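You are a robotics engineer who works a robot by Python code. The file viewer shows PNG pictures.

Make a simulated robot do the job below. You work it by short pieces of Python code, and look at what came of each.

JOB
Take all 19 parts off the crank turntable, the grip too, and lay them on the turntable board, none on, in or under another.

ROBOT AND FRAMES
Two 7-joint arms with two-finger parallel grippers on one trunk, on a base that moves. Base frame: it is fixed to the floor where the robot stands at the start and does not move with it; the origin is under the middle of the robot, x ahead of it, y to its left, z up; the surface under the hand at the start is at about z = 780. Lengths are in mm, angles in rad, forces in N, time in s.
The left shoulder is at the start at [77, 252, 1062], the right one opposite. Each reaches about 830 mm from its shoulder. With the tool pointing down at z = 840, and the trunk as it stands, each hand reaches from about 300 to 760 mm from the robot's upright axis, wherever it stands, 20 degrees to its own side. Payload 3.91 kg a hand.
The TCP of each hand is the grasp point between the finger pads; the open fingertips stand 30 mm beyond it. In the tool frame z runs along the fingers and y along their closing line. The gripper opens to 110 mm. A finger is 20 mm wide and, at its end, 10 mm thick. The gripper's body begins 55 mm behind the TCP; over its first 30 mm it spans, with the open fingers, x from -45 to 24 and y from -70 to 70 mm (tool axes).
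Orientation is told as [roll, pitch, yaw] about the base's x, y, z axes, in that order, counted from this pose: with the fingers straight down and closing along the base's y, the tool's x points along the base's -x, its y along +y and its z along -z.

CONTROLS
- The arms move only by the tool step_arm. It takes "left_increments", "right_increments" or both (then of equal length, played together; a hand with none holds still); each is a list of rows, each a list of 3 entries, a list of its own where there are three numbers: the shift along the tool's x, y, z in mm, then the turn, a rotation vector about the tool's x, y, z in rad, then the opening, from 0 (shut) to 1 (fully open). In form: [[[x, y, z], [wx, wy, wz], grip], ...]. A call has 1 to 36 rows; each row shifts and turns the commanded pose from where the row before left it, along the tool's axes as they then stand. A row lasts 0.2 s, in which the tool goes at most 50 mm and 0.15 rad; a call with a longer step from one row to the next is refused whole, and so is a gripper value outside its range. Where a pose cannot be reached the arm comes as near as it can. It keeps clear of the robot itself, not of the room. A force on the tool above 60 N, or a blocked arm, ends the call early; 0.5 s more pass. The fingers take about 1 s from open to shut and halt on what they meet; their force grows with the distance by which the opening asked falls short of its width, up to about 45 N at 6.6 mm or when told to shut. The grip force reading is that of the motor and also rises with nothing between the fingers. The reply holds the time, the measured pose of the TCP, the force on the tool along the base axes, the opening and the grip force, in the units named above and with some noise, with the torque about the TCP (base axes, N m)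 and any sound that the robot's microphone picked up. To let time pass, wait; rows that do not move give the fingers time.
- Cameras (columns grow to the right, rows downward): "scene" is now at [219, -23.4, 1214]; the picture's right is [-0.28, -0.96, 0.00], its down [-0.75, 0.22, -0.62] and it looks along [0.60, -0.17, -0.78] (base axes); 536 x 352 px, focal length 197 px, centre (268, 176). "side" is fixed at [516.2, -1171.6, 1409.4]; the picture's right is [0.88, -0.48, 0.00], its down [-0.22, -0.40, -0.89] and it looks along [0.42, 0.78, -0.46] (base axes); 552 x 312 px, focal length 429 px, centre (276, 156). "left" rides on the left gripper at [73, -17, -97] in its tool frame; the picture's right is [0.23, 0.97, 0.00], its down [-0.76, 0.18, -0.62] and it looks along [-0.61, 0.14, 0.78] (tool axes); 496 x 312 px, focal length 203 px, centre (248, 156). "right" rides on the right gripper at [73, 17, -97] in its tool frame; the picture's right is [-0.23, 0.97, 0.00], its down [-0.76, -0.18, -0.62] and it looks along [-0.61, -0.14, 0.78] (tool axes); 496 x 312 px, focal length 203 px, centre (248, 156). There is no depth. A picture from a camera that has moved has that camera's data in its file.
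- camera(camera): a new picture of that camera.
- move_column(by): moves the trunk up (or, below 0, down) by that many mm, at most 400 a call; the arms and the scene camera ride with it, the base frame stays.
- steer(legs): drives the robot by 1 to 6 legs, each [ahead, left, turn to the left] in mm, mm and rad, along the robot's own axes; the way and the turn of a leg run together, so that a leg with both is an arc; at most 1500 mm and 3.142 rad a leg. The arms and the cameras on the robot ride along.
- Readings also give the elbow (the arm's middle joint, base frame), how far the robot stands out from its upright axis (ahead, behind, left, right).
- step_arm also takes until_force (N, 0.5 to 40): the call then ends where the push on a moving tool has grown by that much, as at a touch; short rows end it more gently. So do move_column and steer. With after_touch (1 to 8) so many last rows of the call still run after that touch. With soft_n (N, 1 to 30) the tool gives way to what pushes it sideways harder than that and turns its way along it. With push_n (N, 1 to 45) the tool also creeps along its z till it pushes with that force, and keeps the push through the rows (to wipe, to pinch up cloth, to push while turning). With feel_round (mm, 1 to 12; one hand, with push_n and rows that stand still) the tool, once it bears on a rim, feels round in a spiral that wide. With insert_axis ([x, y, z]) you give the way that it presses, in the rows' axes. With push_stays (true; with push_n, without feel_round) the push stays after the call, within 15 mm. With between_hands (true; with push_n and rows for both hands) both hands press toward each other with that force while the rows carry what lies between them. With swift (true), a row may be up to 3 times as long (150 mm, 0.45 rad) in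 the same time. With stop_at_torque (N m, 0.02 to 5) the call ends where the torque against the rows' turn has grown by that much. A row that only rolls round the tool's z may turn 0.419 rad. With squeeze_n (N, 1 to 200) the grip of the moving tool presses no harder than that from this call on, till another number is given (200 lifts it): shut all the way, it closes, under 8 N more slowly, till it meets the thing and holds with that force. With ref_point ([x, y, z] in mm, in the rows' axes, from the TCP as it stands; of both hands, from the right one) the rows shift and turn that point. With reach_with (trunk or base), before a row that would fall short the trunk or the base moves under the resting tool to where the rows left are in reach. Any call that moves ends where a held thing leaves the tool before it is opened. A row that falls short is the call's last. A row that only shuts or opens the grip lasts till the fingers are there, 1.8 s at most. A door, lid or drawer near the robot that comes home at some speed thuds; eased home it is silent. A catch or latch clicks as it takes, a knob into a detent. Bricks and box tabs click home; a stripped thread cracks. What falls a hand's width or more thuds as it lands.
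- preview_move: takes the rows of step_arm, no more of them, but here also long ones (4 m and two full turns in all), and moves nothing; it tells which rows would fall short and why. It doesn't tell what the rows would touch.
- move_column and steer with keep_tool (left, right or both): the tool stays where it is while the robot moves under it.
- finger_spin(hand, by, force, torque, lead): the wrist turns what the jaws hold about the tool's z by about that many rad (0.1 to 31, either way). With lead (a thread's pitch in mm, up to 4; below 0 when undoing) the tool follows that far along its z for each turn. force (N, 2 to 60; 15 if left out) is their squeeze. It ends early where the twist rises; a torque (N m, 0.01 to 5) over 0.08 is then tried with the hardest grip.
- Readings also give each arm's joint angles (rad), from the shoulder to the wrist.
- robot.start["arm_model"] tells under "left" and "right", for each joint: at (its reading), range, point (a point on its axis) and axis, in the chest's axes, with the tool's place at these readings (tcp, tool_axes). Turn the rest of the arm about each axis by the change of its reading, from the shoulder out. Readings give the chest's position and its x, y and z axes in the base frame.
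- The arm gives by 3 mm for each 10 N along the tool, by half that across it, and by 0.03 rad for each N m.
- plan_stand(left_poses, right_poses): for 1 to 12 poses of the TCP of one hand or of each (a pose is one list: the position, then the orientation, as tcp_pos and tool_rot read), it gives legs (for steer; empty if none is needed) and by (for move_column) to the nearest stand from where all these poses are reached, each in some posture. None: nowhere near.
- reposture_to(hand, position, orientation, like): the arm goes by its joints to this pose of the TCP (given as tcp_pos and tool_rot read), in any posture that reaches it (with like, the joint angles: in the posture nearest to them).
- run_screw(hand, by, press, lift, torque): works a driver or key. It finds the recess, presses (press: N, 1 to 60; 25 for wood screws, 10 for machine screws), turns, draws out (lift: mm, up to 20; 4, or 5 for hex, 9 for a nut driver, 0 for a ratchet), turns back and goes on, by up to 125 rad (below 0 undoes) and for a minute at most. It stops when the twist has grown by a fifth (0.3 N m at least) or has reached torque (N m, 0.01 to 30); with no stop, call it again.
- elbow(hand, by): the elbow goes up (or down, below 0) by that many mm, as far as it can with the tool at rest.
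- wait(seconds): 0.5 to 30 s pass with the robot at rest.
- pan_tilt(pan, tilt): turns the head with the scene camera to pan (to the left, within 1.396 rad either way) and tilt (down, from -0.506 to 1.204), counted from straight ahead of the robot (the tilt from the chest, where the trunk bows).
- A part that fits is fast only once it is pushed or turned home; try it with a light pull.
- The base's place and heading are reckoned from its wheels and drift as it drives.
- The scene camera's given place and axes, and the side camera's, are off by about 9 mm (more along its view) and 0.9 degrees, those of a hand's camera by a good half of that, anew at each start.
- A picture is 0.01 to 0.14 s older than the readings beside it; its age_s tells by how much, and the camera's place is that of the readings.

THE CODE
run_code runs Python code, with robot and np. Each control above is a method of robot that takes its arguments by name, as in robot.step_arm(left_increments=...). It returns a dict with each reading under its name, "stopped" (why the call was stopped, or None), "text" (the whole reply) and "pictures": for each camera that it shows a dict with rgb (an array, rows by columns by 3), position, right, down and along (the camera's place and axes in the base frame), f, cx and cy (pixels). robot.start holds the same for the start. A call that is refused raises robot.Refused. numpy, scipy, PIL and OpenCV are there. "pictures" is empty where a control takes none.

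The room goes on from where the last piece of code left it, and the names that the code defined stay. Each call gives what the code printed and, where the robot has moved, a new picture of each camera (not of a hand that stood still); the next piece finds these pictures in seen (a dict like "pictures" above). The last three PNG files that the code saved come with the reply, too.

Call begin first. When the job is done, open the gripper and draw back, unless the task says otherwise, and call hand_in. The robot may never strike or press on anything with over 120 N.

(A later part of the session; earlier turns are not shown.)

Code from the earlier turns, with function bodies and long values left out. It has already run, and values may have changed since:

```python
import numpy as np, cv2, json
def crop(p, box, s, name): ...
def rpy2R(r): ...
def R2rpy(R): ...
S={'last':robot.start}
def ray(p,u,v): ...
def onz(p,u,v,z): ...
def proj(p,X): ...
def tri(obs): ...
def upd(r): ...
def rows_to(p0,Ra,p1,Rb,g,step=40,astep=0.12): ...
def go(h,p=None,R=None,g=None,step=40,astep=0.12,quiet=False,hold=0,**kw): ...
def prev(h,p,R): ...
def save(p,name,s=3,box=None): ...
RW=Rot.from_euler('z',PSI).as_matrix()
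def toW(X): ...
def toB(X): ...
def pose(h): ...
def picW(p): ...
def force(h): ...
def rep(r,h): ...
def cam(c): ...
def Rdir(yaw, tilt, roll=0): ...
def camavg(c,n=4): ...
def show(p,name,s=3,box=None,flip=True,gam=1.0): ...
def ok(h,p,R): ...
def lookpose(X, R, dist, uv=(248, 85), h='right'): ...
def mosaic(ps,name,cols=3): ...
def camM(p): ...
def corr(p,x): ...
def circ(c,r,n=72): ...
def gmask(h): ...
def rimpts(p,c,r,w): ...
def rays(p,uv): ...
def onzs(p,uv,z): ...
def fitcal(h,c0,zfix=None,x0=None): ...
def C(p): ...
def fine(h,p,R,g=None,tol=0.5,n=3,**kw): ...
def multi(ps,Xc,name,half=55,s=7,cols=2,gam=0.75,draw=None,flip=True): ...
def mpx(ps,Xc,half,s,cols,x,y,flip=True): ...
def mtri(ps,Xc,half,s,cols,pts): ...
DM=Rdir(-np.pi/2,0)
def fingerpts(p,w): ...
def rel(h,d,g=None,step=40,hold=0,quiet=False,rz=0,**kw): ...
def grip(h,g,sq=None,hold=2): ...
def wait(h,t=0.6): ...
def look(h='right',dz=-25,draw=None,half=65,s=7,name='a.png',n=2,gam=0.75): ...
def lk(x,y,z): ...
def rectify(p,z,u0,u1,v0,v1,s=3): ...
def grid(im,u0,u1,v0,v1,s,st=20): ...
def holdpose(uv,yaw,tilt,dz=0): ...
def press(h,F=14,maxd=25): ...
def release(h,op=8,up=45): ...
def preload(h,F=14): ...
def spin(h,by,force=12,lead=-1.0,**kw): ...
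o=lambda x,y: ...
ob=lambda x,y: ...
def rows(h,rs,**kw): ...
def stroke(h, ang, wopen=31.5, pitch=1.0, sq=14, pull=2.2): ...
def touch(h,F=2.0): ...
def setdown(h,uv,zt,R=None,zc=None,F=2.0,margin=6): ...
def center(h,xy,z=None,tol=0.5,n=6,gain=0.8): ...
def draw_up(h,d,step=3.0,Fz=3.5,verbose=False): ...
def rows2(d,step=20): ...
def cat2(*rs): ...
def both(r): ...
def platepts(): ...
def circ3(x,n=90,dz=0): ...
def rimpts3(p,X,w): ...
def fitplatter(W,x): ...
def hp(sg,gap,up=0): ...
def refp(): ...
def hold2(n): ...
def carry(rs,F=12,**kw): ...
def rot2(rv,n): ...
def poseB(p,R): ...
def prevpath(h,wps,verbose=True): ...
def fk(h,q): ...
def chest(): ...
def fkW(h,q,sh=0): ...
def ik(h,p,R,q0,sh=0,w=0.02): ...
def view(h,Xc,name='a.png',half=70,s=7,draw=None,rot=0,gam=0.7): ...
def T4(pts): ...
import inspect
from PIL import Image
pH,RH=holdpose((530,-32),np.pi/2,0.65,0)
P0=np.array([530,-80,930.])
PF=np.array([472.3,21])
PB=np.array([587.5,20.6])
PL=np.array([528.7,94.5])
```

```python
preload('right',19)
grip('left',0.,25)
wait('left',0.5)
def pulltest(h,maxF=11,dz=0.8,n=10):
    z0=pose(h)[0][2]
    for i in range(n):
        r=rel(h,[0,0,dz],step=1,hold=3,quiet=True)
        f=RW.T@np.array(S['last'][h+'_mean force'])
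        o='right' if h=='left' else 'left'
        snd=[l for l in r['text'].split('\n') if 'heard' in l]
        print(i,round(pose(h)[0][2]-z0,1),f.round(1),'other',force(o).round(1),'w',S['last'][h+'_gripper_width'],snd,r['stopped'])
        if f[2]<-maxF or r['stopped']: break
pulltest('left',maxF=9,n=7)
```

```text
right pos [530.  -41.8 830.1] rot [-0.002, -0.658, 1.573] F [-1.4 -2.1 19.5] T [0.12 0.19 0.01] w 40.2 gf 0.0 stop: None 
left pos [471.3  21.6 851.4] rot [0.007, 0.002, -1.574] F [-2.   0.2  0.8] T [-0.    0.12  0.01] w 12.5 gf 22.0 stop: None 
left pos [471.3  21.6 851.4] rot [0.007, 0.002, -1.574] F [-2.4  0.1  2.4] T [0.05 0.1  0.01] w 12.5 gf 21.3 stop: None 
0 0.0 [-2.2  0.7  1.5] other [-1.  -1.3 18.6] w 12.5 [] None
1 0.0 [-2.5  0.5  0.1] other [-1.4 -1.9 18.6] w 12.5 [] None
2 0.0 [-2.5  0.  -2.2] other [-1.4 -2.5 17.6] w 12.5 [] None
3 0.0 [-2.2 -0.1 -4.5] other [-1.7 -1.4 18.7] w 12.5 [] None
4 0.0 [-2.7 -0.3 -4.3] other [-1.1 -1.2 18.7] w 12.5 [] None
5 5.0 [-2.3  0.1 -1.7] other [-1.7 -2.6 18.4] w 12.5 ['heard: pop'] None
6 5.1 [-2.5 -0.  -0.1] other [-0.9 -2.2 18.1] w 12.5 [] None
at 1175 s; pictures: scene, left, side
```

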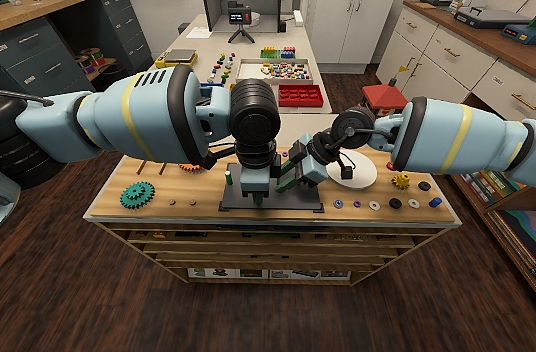

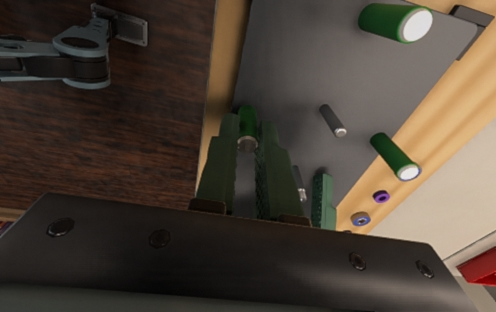

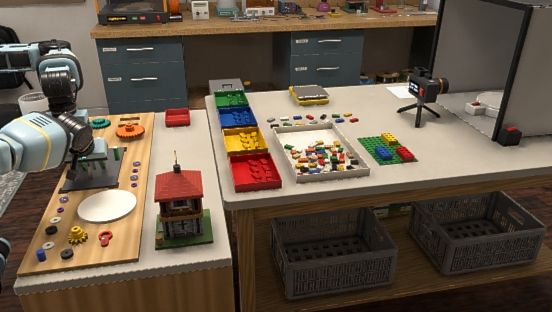

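```python
okk=draw_up('left',36)
print(okk)
a=camavg('right',2); 
img=robot.camera(camera='right')['pictures']['right']['rgb']
Image.fromarray(np.rot90(img,2)).crop((100,80,300,240)).resize((1200,960),Image.BICUBIC).save('a.png')
```

```text
max lat 0.5 min fz -0.3
left pos [471.6  20.3 893.8] rot [0.009, 0.002, -1.57] F [-0.4 -1.1 -0.4] T [-0.02 -0.02  0.03] w 12.5 gf 21.4 stop: None 
True
at 1186 s; pictures: scene, left, side, a.png
```

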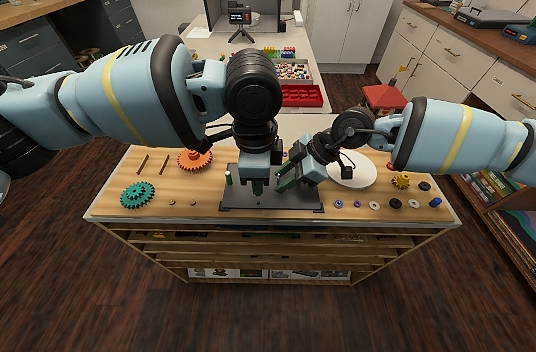

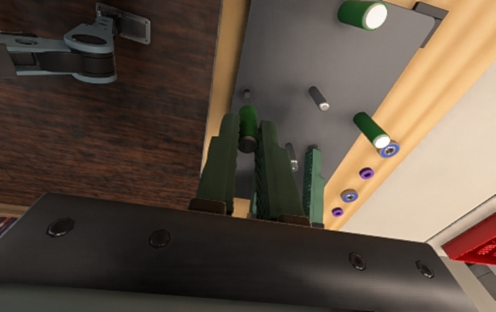

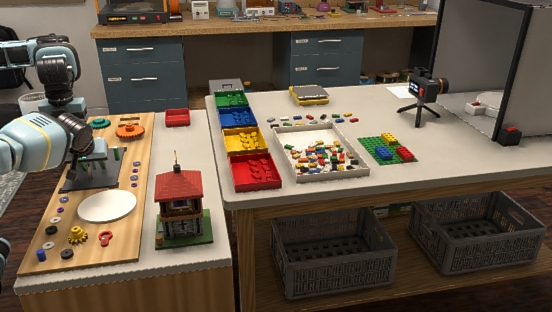

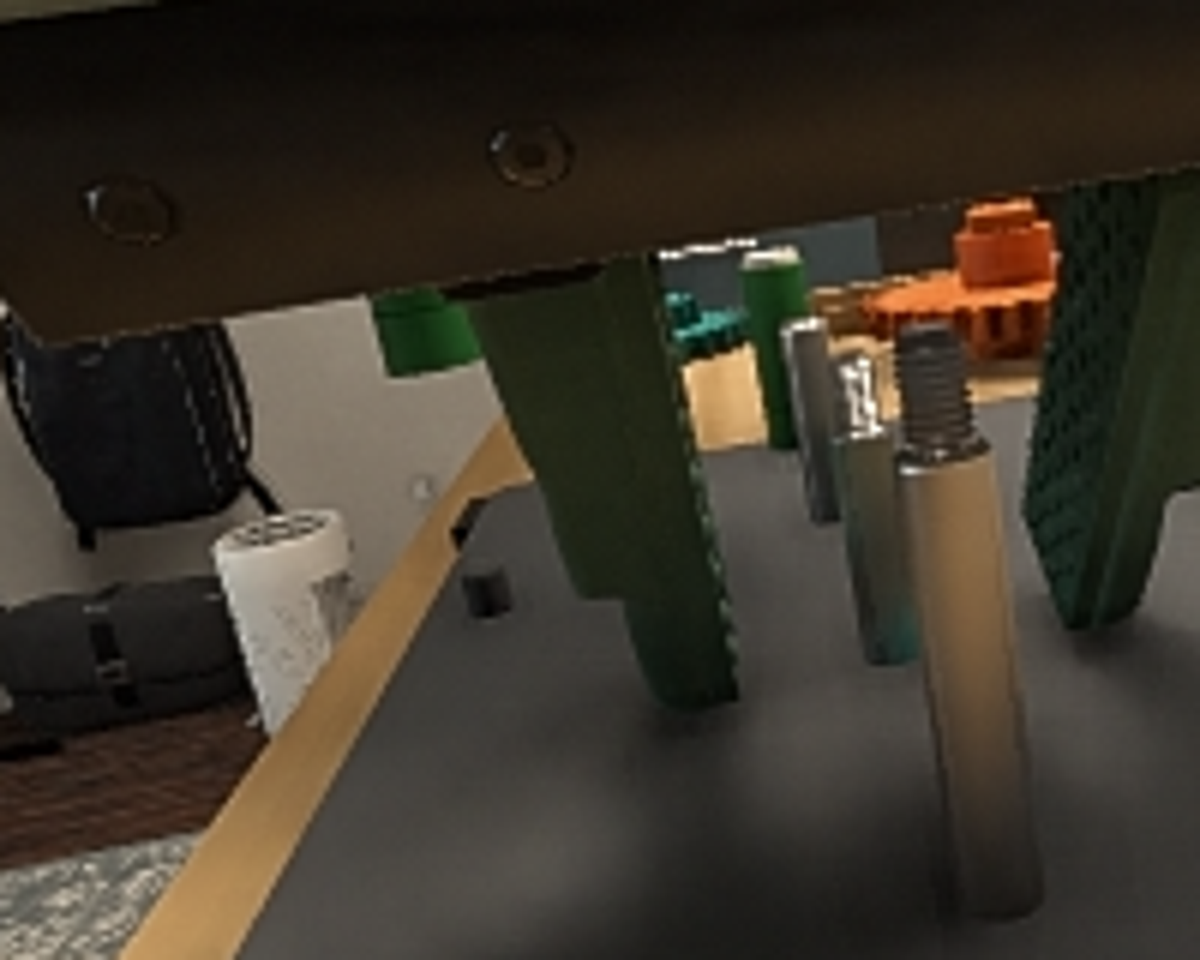

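```python
setdown('left',(520,248),843.5,DM,zc=925)
look('left',dz=-30,half=70,s=6)
```

```text
left pos [520.  248.3 849.9] rot [0.002, 0.003, -1.573] F [-0.5  0.4  0.4] T [ 0.02 -0.   -0.02] w 12.5 gf 21.7 stop: None 
left pos [520.4 248.7 845.3] rot [-0.002, 0.003, -1.573] F [-1.3  0.   1.5] T [ 0.03  0.04 -0.03] w 12.5 gf 21.8 stop: stopped in row 9 (left hand): the force on the tool changed by as much as was asked; the commanded pose now lies on the row's line, as far along as the tool got 
left pos [520.4 248.7 845.3] rot [-0.002, 0.003, -1.573] F [-1.1  0.7  1.9] T [ 0.02  0.01 -0.01] w 12.5 gf 21.4 stop: None
at 1193 s; pictures: scene, left, side, a.png
```

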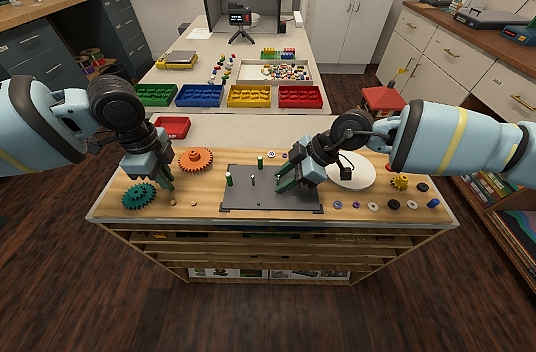

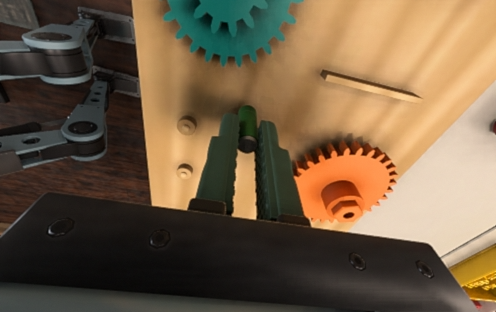

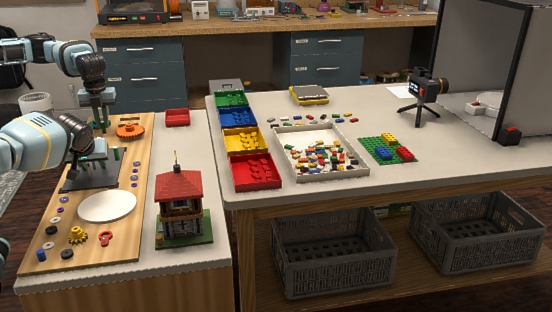

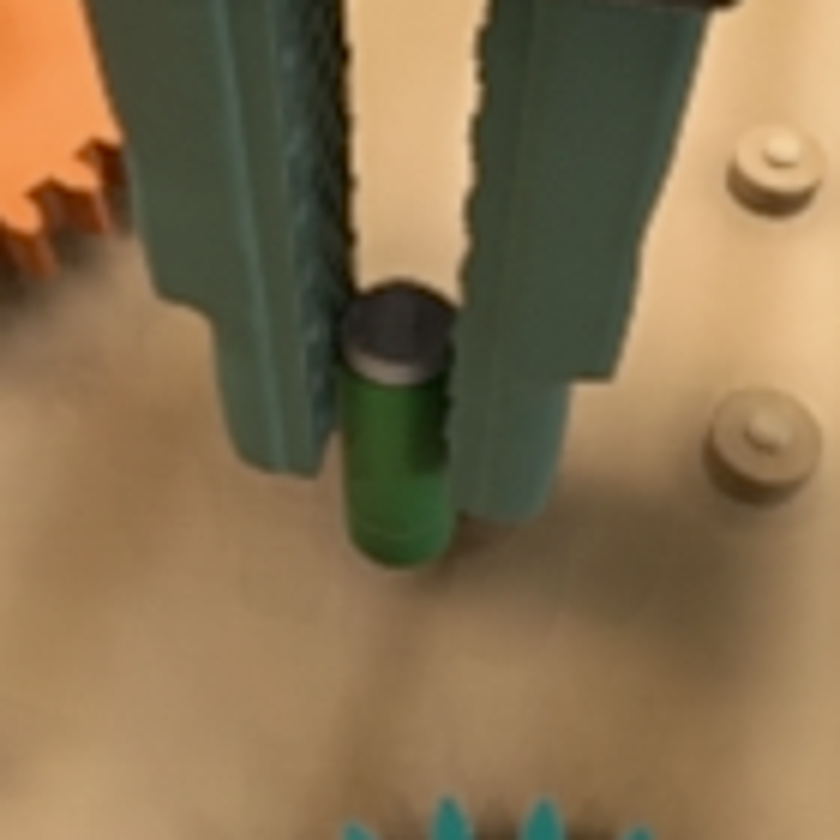

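```python
release('left',op=16,up=70)
go('left',[*PL,915],DM,g=36/110,quiet=True)
go('left',[*PL,887],DM,step=15,hold=2)
center('left',PL,885)
look('left',dz=843-885,draw=[circ([*PL,843],7)],half=40,s=11)
print(force('right'))
```

```text
left pos [520.1 248.6 845.8] rot [0.0, 0.003, -1.573] F [-0.1  0.1 -0.3] T [-0.01  0.01  0.01] w 28.5 gf 0.0 stop: None 
left pos [519.1 250.8 914.5] rot [-0.002, 0.003, -1.573] F [ 0.1  0.  -0.4] T [ 0.01 -0.03 -0.02] w 28.5 gf 0.0 stop: None 
left pos [530.9  94.8 887.8] rot [-0.002, 0.003, -1.564] F [0.4 0.1 1. ] T [0.03 0.01 0.04] w 35.8 gf 0.0 stop: None 
left pos [529.   94.4 884.5] rot [-0.002, 0.003, -1.564] F [-0.3 -0.2  0.2] T [-0.    0.01  0.02] w 35.8 gf 0.1 stop: None 
[-0.32  0.01  3.3 ]
at 1203 s; pictures: scene, left, side, a.png
```

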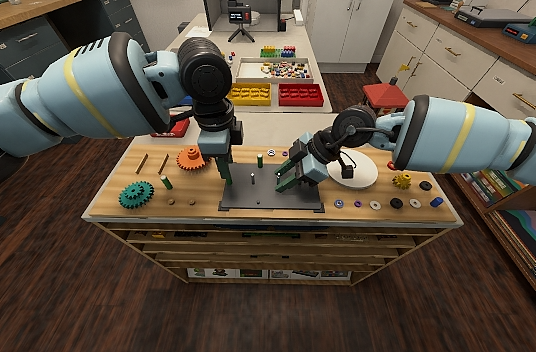

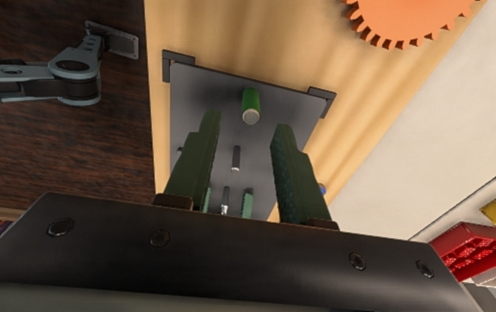

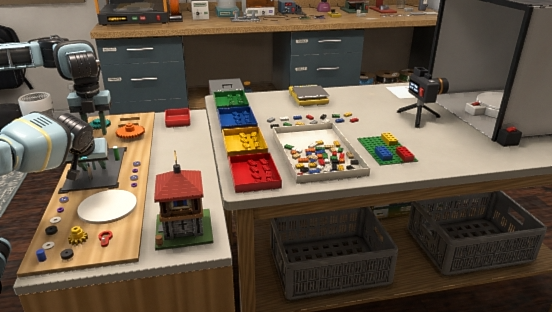

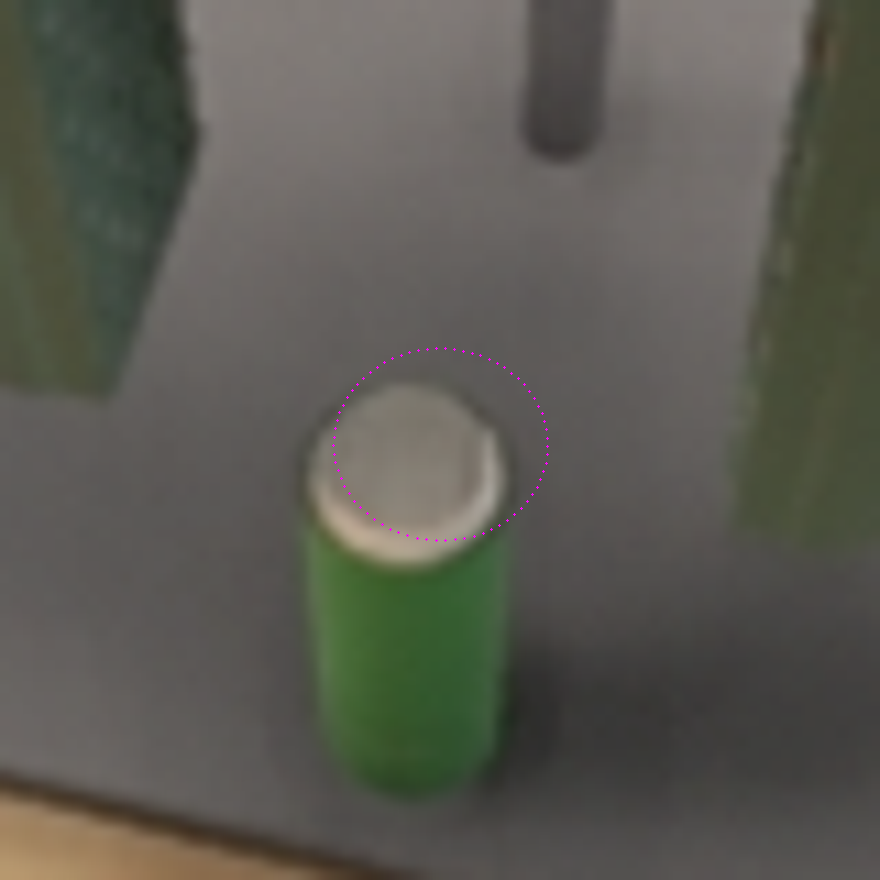

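```python
q=lk(407,463,843); print(q)
PL=np.array([q[0]-0.8,q[1]])
center('left',PL,885)
r=go('left',[*PL,852],DM,step=6,hold=2,until_force=4); assert not r['stopped']
center('left',PL,852)
preload('right',21)
grip('left',0.,25)
def pulltest(h,maxF=11,dz=0.8,n=10):
    z0=pose(h)[0][2]
    for i in range(n):
        r=rel(h,[0,0,dz],step=1,hold=3,quiet=True)
        f=RW.T@np.array(S['last'][h+'_mean force'])
        o='right' if h=='left' else 'left'
        snd=[l for l in r['text'].split('\n') if 'heard' in l]
        print(i,round(pose(h)[0][2]-z0,1),f.round(1),'other',force(o).round(1),'w',S['last'][h+'_gripper_width'],snd,r['stopped'])
        if snd and 'pop' in snd[0]: return True
        if f[2]<-maxF or r['stopped']: break
    return False
popped=pulltest('left',maxF=9,n=9)
```

```text
[530.53  96.48 843.  ]
left pos [529.4  96.7 885.1] rot [-0.002, 0.003, -1.564] F [-1.  -0.2  0.1] T [-0.    0.01 -0.03] w 35.8 gf 0.0 stop: None 
left pos [532.7  96.5 851.2] rot [0.0, -0.005, -1.573] F [-0.5  0.7  0.4] T [-0.    0.01 -0.02] w 35.8 gf 0.1 stop: None 
left pos [529.9  95.5 852.4] rot [0.0, -0.005, -1.573] F [ 0.3 -0.  -0.5] T [-0.04 -0.02  0.04] w 35.8 gf 0.1 stop: None 
right pos [531.2 -42.7 829.8] rot [-0.002, -0.672, 1.573] F [-4.5 -2.4 21.3] T [0.14 0.2  0.03] w 40.2 gf 0.1 stop: None 
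left pos [530.6  96.  852.7] rot [0.008, -0.006, -1.57] F [ 4.2 -1.1  0.1] T [0.03 0.02 0.  ] w 12.8 gf 22.9 stop: None 
0 0.0 [ 3.4 -0.4 -0. ] other [-4.  -3.  19.8] w 12.8 [] None
1 0.0 [ 3.8 -0.7 -2.1] other [-5.5 -2.6 20.3] w 12.8 [] None
2 0.0 [ 3.7 -0.9 -1.9] other [-4.9 -2.6 20.7] w 12.8 [] None
3 0.0 [ 4.1 -0.6 -4. ] other [-5.6 -2.1 20.7] w 12.8 [] None
4 4.0 [ 3.4 -0.3 -1.1] other [-4.  -2.1 19.9] w 12.8 ['heard: pop'] None
at 1225 s; pictures: scene, left, side
```

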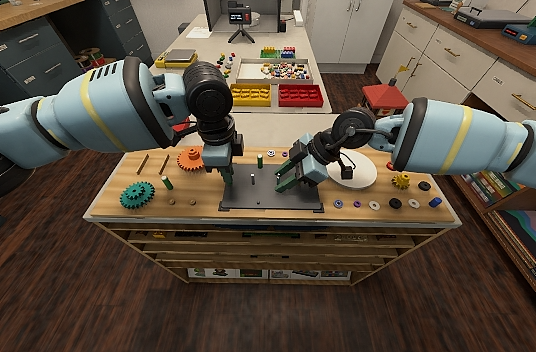

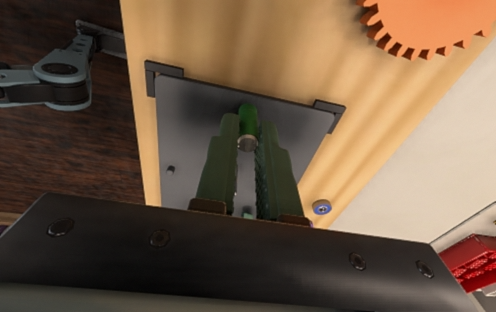

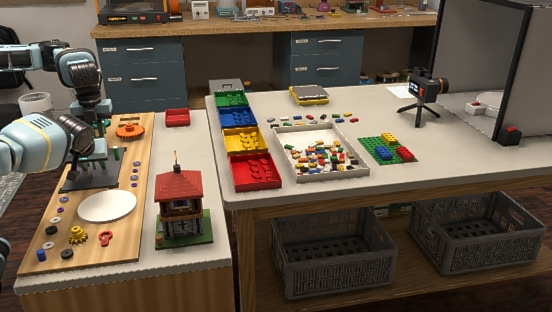

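```python
assert draw_up('left',24)
setdown('left',(515,198),845.5,DM,zc=915)
look('left',dz=-30,half=70,s=6)
```

```text
max lat 2.6 min fz -1.0
left pos [530.3  96.1 884.8] rot [0.007, -0.005, -1.571] F [0.  0.  0.1] T [-0.    0.01 -0.03] w 12.8 gf 22.5 stop: None 
left pos [515.6 200.2 851.4] rot [0.004, -0.003, -1.57] F [ 0.7 -1.1 -0.2] T [-0.01  0.02  0.02] w 12.8 gf 22.9 stop: None 
left pos [515.8 199.8 844.4] rot [0.002, -0.004, -1.572] F [-0.1 -0.2  1.6] T [0.01 0.02 0.  ] w 12.8 gf 22.7 stop: stopped in row 11 (left hand): the force on the tool changed by as much as was asked; the commanded pose now lies on the row's line, as far along as the tool got 
left pos [515.8 199.8 844.4] rot [0.002, -0.004, -1.57] F [-0.8  0.2  1.9] T [ 0.01  0.01 -0.01] w 12.8 gf 22.9 stop: None
at 1241 s; pictures: scene, left, side, a.png
```

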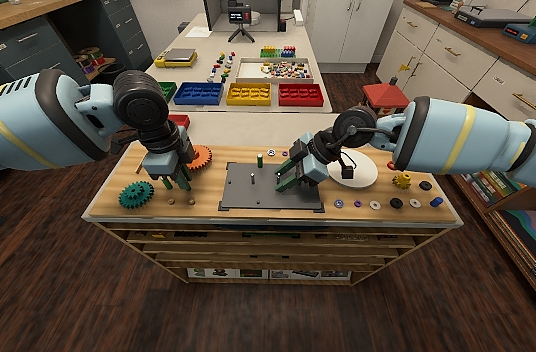

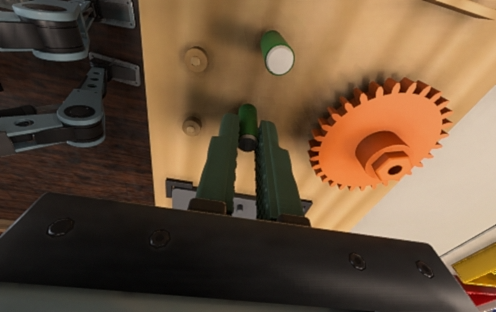

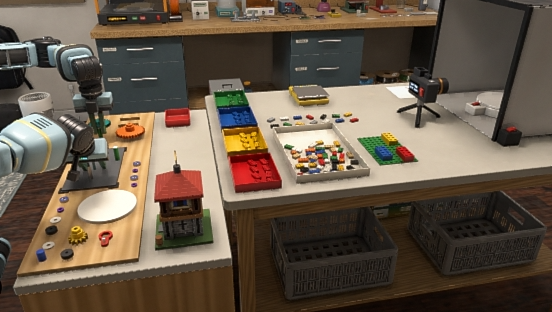

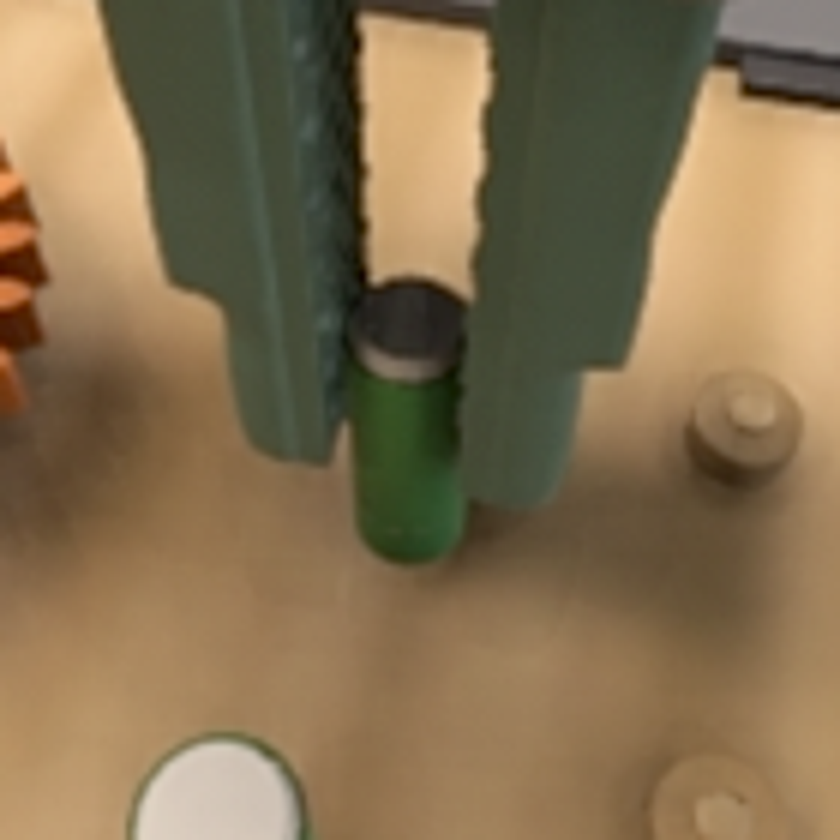

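```python
release('left',op=16,up=70)
print(prevpath('left',[(np.array([PB[0],PB[1]+40,920.]),DM),(np.array([*PB,890.]),DM),(np.array([*PB,850.]),DM)]))
go('left',[PB[0],PB[1]+40,920],DM,g=36/110,quiet=True)
go('left',[*PB,888],DM,step=15,hold=2)
center('left',PB,885)
look('left',dz=843-885,draw=[circ([*PB,843],7)],half=40,s=11)
print(force('right'))
```

```text
left pos [515.9 197.9 844.1] rot [0.002, -0.004, -1.57] F [-0.3  0.3  0.3] T [ 0.01 -0.02 -0.02] w 28.5 gf 0.1 stop: None 
left pos [515.5 199.5 916.1] rot [0.002, -0.004, -1.572] F [ 0.8  0.9 -0.6] T [0.02 0.01 0.01] w 28.5 gf 0.0 stop: None 
left [2, 3, 4] every row is in reach
True
left pos [586.6  18.8 886.8] rot [-0.001, 0.001, -1.571] F [-0.8  0.5  0. ] T [-0.01 -0.    0.04] w 35.6 gf 0.0 stop: None 
left pos [587.1  20.7 884.3] rot [0.0, -0.001, -1.571] F [-1.1 -0.5 -0.5] T [-0.02  0.02  0.01] w 35.6 gf 0.0 stop: None 
[-0.81  0.28  3.4 ]
at 1252 s; pictures: scene, left, side, a.png
```

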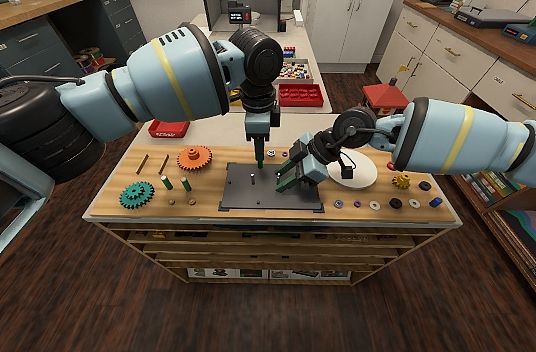

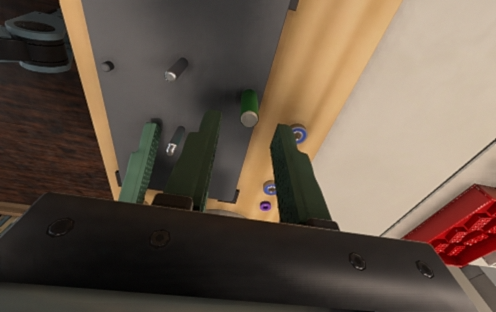

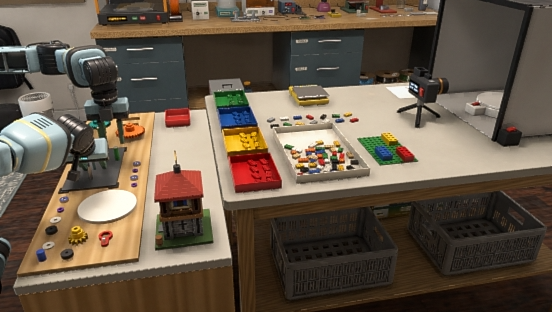

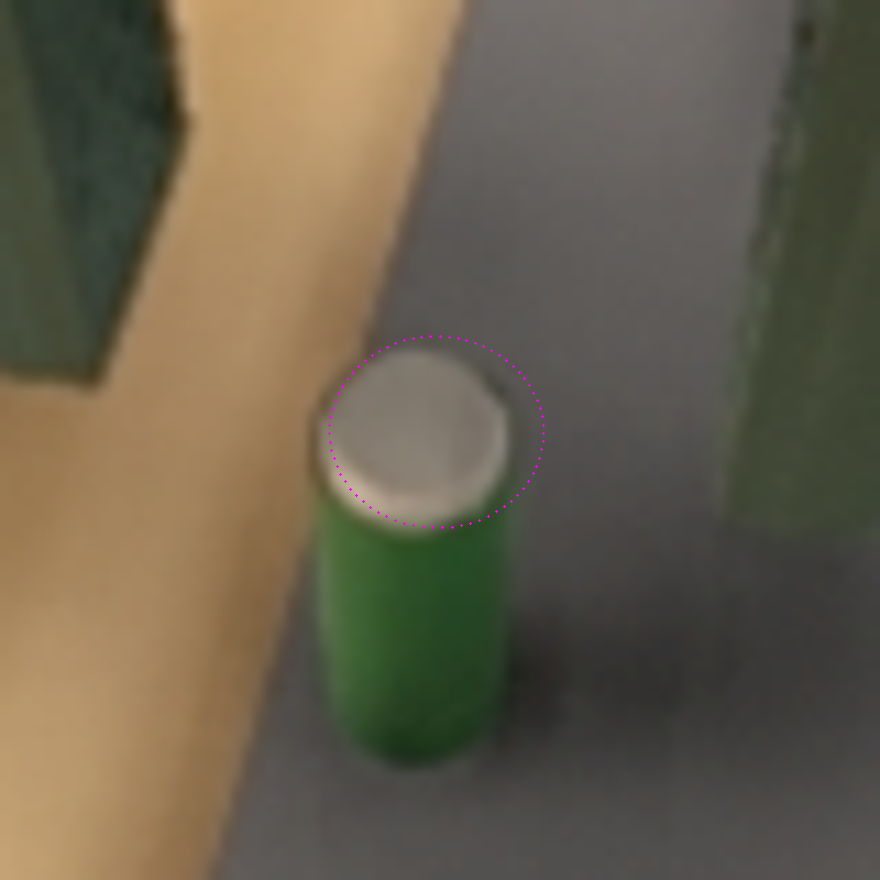

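```python
q=lk(414,432,843); print(q)
PB=np.array([q[0]-0.3,q[1]])
center('left',PB,885)
r=go('left',[*PB,852],DM,step=6,hold=2,until_force=4); assert not r['stopped']
center('left',PB,852)
preload('right',19)
grip('left',0.,25)
popped=pulltest('left',maxF=9,n=9)
if popped: print(draw_up('left',24))
```

```text
[588.91  21.09 843.  ]
left pos [588.1  18.9 885.9] rot [0.0, -0.001, -1.571] F [-0.2 -0.5  0.7] T [-0.04 -0.03  0.  ] w 35.6 gf 0.0 stop: None 
left pos [587.9  22.  853.5] rot [0.0, -0.001, -1.571] F [ 0.2 -0.4 -1.1] T [ 0.02 -0.02  0.03] w 35.6 gf 0.1 stop: None 
left pos [589.6  21.5 851. ] rot [0.0, -0.001, -1.572] F [ 0.  -0.8 -0.2] T [ 0.01  0.   -0.01] w 35.6 gf 0.0 stop: None 
right pos [533.4 -41.8 829.3] rot [-0.003, -0.685, 1.575] F [-2.4 -1.3 17.5] T [0.15 0.18 0.09] w 40.6 gf 1.2 stop: None 
left pos [588.5  20.4 852.6] rot [0.004, -0.004, -1.571] F [-0.4  1.   3.2] T [0.01 0.09 0.01] w 12.9 gf 23.2 stop: None 
0 0.0 [0.3 0.3 0.5] other [-1.6 -1.8 16.2] w 12.9 [] None
1 0.0 [ 0.2 -2.4 -1.7] other [-1.6 -1.9 18.4] w 12.9 [] None
2 0.0 [-0.5 -0.5 -4.6] other [-3.2 -2.5 17.9] w 12.9 [] None
3 0.0 [-2.6 -2.1 -7.2] other [-2.2 -3.  17.6] w 12.9 [] None
4 0.0 [-2.3 -2.2 -6.8] other [-3.6 -0.7 18.4] w 12.9 [] None
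5 5.2 [-0.7 -1.5  0. ] other [-2.  -2.5 17.4] w 12.9 ['heard: pop'] None
max lat 0.4 min fz -0.5
left pos [588.8  21.4 882.2] rot [0.006, -0.004, -1.571] F [-0.3  0.7  0. ] T [-0.01 -0.01  0.02] w 12.9 gf 22.9 stop: None 
True
at 1285 s; pictures: scene, left, side
```

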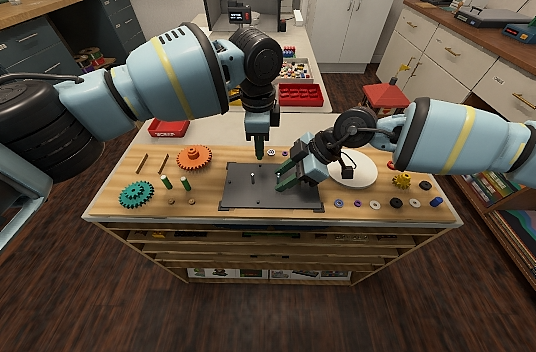

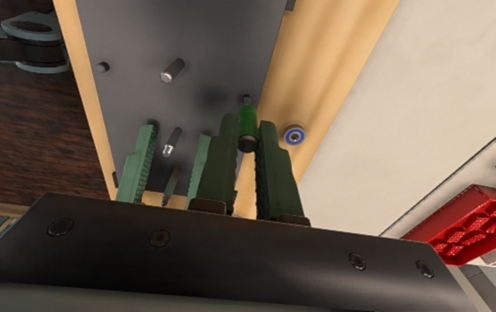

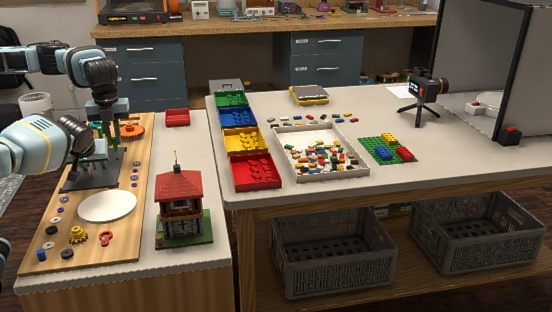

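```python
setdown('left',(518,152),844.5,DM,zc=915)
look('left',dz=-30,half=70,s=6)
```

```text
left pos [516.5 154.5 849.7] rot [0.0, -0.003, -1.569] F [0.1 0.6 0.9] T [-0.01 -0.   -0.01] w 12.9 gf 23.4 stop: None 
left pos [518.4 154.1 844.3] rot [-0.002, -0.003, -1.569] F [-1.   0.1  1.7] T [ 0.01  0.03 -0.01] w 12.9 gf 23.6 stop: stopped in row 11 (left hand): the force on the tool changed by as much as was asked; the commanded pose now lies on the row's line, as far along as the tool got 
left pos [518.4 154.1 844.3] rot [-0.002, -0.003, -1.569] F [-2.  -0.4  2.3] T [0.02 0.09 0.  ] w 12.9 gf 23.0 stop: None
at 1292 s; pictures: scene, left, side, a.png
```

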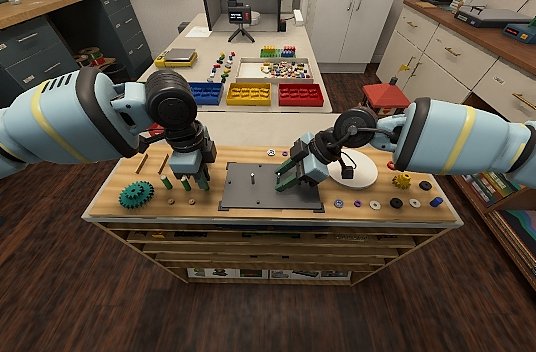

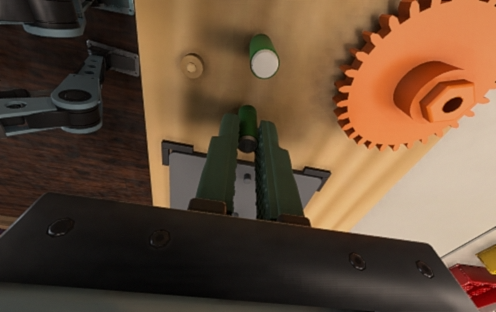

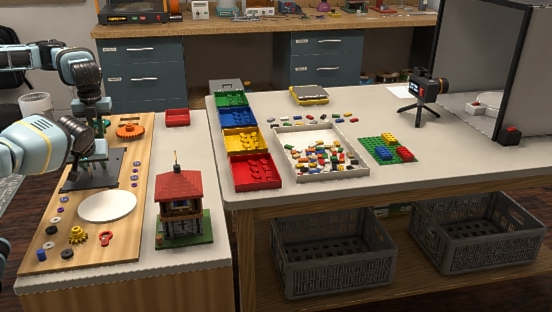

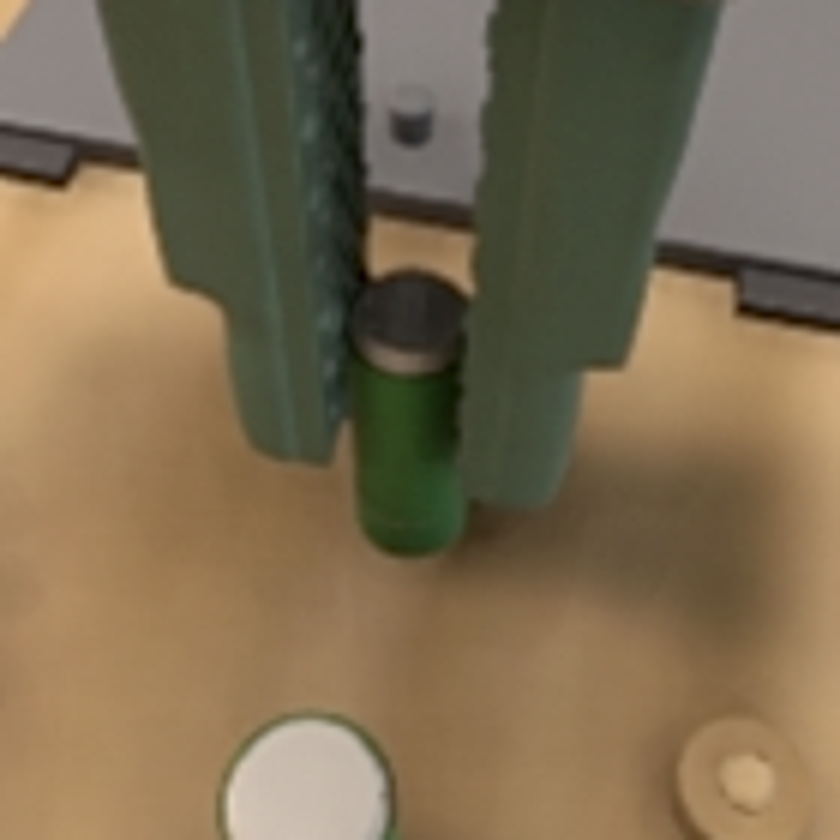

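```python
release('left',op=16,up=80)
rel('right',[0,0,12],step=3,quiet=True)
rel('right',[0,0,90],step=20,hold=1)
go('left',[540,230,990],DM,hold=1)
img=robot.camera(camera='scene')['pictures']['scene']['rgb']
Image.fromarray(img).crop((70,120,480,240)).resize((1845,540),Image.LANCZOS).save('sc.png')
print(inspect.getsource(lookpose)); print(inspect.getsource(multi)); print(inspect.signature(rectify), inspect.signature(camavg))
```

```text
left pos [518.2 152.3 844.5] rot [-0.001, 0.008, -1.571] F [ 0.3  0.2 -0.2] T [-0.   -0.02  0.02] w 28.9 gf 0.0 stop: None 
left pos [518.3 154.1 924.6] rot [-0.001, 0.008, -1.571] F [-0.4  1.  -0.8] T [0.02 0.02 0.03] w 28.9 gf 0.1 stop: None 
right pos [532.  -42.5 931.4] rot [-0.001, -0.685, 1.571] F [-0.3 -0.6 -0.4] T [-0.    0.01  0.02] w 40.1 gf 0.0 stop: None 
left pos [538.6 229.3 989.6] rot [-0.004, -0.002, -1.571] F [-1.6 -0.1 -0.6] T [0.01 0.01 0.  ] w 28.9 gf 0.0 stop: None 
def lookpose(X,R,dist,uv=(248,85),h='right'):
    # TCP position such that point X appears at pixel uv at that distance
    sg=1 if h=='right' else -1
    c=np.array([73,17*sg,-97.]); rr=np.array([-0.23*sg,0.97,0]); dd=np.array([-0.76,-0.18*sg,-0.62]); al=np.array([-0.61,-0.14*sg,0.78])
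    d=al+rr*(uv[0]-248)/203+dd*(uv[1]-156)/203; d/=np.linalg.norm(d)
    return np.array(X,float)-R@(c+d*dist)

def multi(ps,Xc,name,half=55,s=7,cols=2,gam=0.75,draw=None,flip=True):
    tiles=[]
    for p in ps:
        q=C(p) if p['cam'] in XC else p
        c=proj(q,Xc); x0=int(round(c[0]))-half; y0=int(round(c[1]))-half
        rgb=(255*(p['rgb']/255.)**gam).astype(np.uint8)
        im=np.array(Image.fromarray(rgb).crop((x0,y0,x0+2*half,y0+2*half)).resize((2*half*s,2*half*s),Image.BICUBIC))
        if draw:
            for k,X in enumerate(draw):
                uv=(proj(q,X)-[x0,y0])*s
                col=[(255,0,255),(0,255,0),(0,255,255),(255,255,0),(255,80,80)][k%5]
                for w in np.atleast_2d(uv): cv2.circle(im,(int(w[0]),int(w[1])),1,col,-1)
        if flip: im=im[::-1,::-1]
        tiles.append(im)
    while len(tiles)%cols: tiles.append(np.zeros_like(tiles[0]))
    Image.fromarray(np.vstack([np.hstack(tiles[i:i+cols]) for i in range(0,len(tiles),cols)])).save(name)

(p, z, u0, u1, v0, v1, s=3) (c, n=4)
at 1300 s; pictures: scene, right, left, side, sc.png
```

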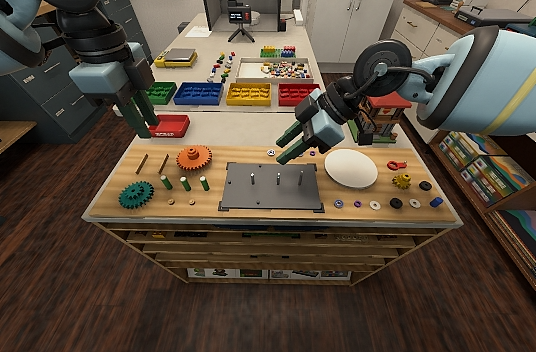

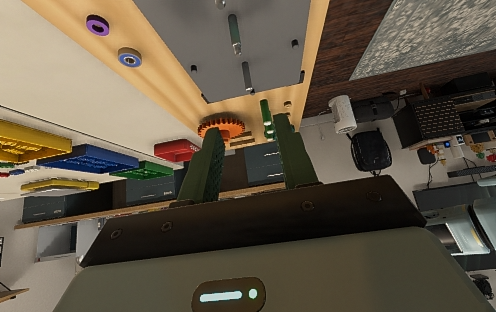

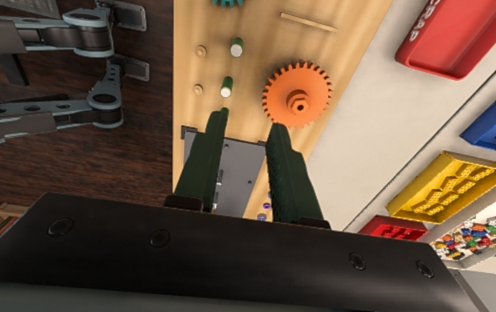

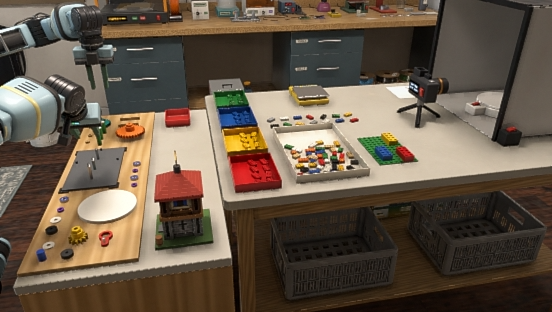

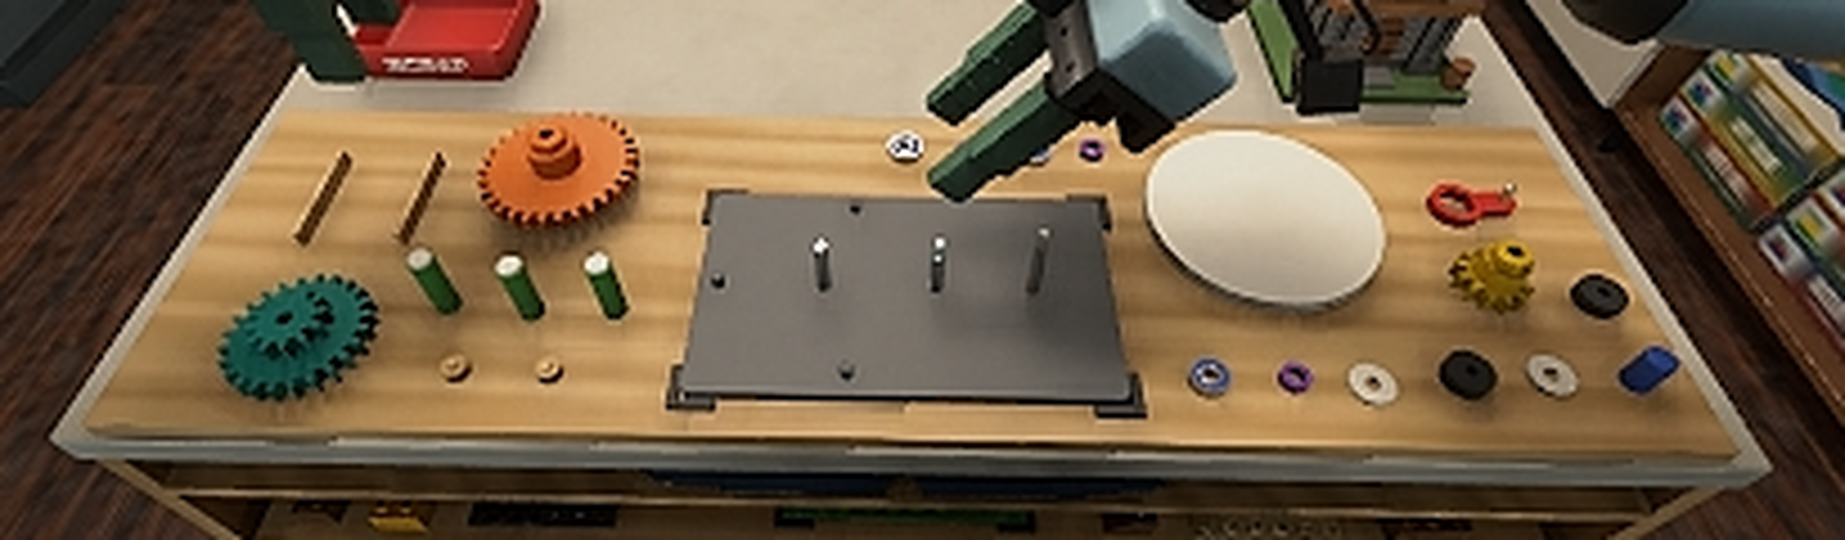

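```python
P1=np.array([520,-200,1000.])
print(prevpath('right',[(np.array([530,-60,990.]),RH),(P1,Rdir(np.pi/2,0))]))
go('right',[530,-60,990],RH,quiet=True)
go('right',P1,Rdir(np.pi/2,0),g=1.0,hold=2)
print(prevpath('left',[(np.array([520,280,1000.]),DM)]))
go('left',[520,280,1000],DM,g=1.0,hold=2)
a=camavg('right',3); b=camavg('left',3); s_=camavg('scene',4)
def asimg(x): return x if isinstance(x,Image.Image) else Image.fromarray(x)
Image.fromarray(np.rot90(a['rgb'].astype(np.uint8),2)).resize((1488,936),Image.BICUBIC).save('a.png')
Image.fromarray(np.rot90(b['rgb'].astype(np.uint8),2)).resize((1488,936),Image.BICUBIC).save('b.png')
Image.fromarray(s_['rgb'].astype(np.uint8)).crop((70,120,480,240)).resize((1845,540),Image.LANCZOS).save('sc.png')
```

```text
right [1, 3] every row is in reach
True
right pos [ 519.8 -200.7  999.3] rot [0.0, 0.001, 1.569] F [ 0.5 -0.3  0.5] T [ 0.04 -0.02  0.01] w 109.8 gf 0.0 stop: None 
left [1] every row is in reach
True
left pos [518.5 277.3 999.1] rot [-0.002, -0.001, -1.572] F [ 0.6 -0.4  0.2] T [-0.01  0.04  0.02] w 109.7 gf 0.1 stop: None
at 1303 s; pictures: scene, right, left, side, a.png, b.png, sc.png
```

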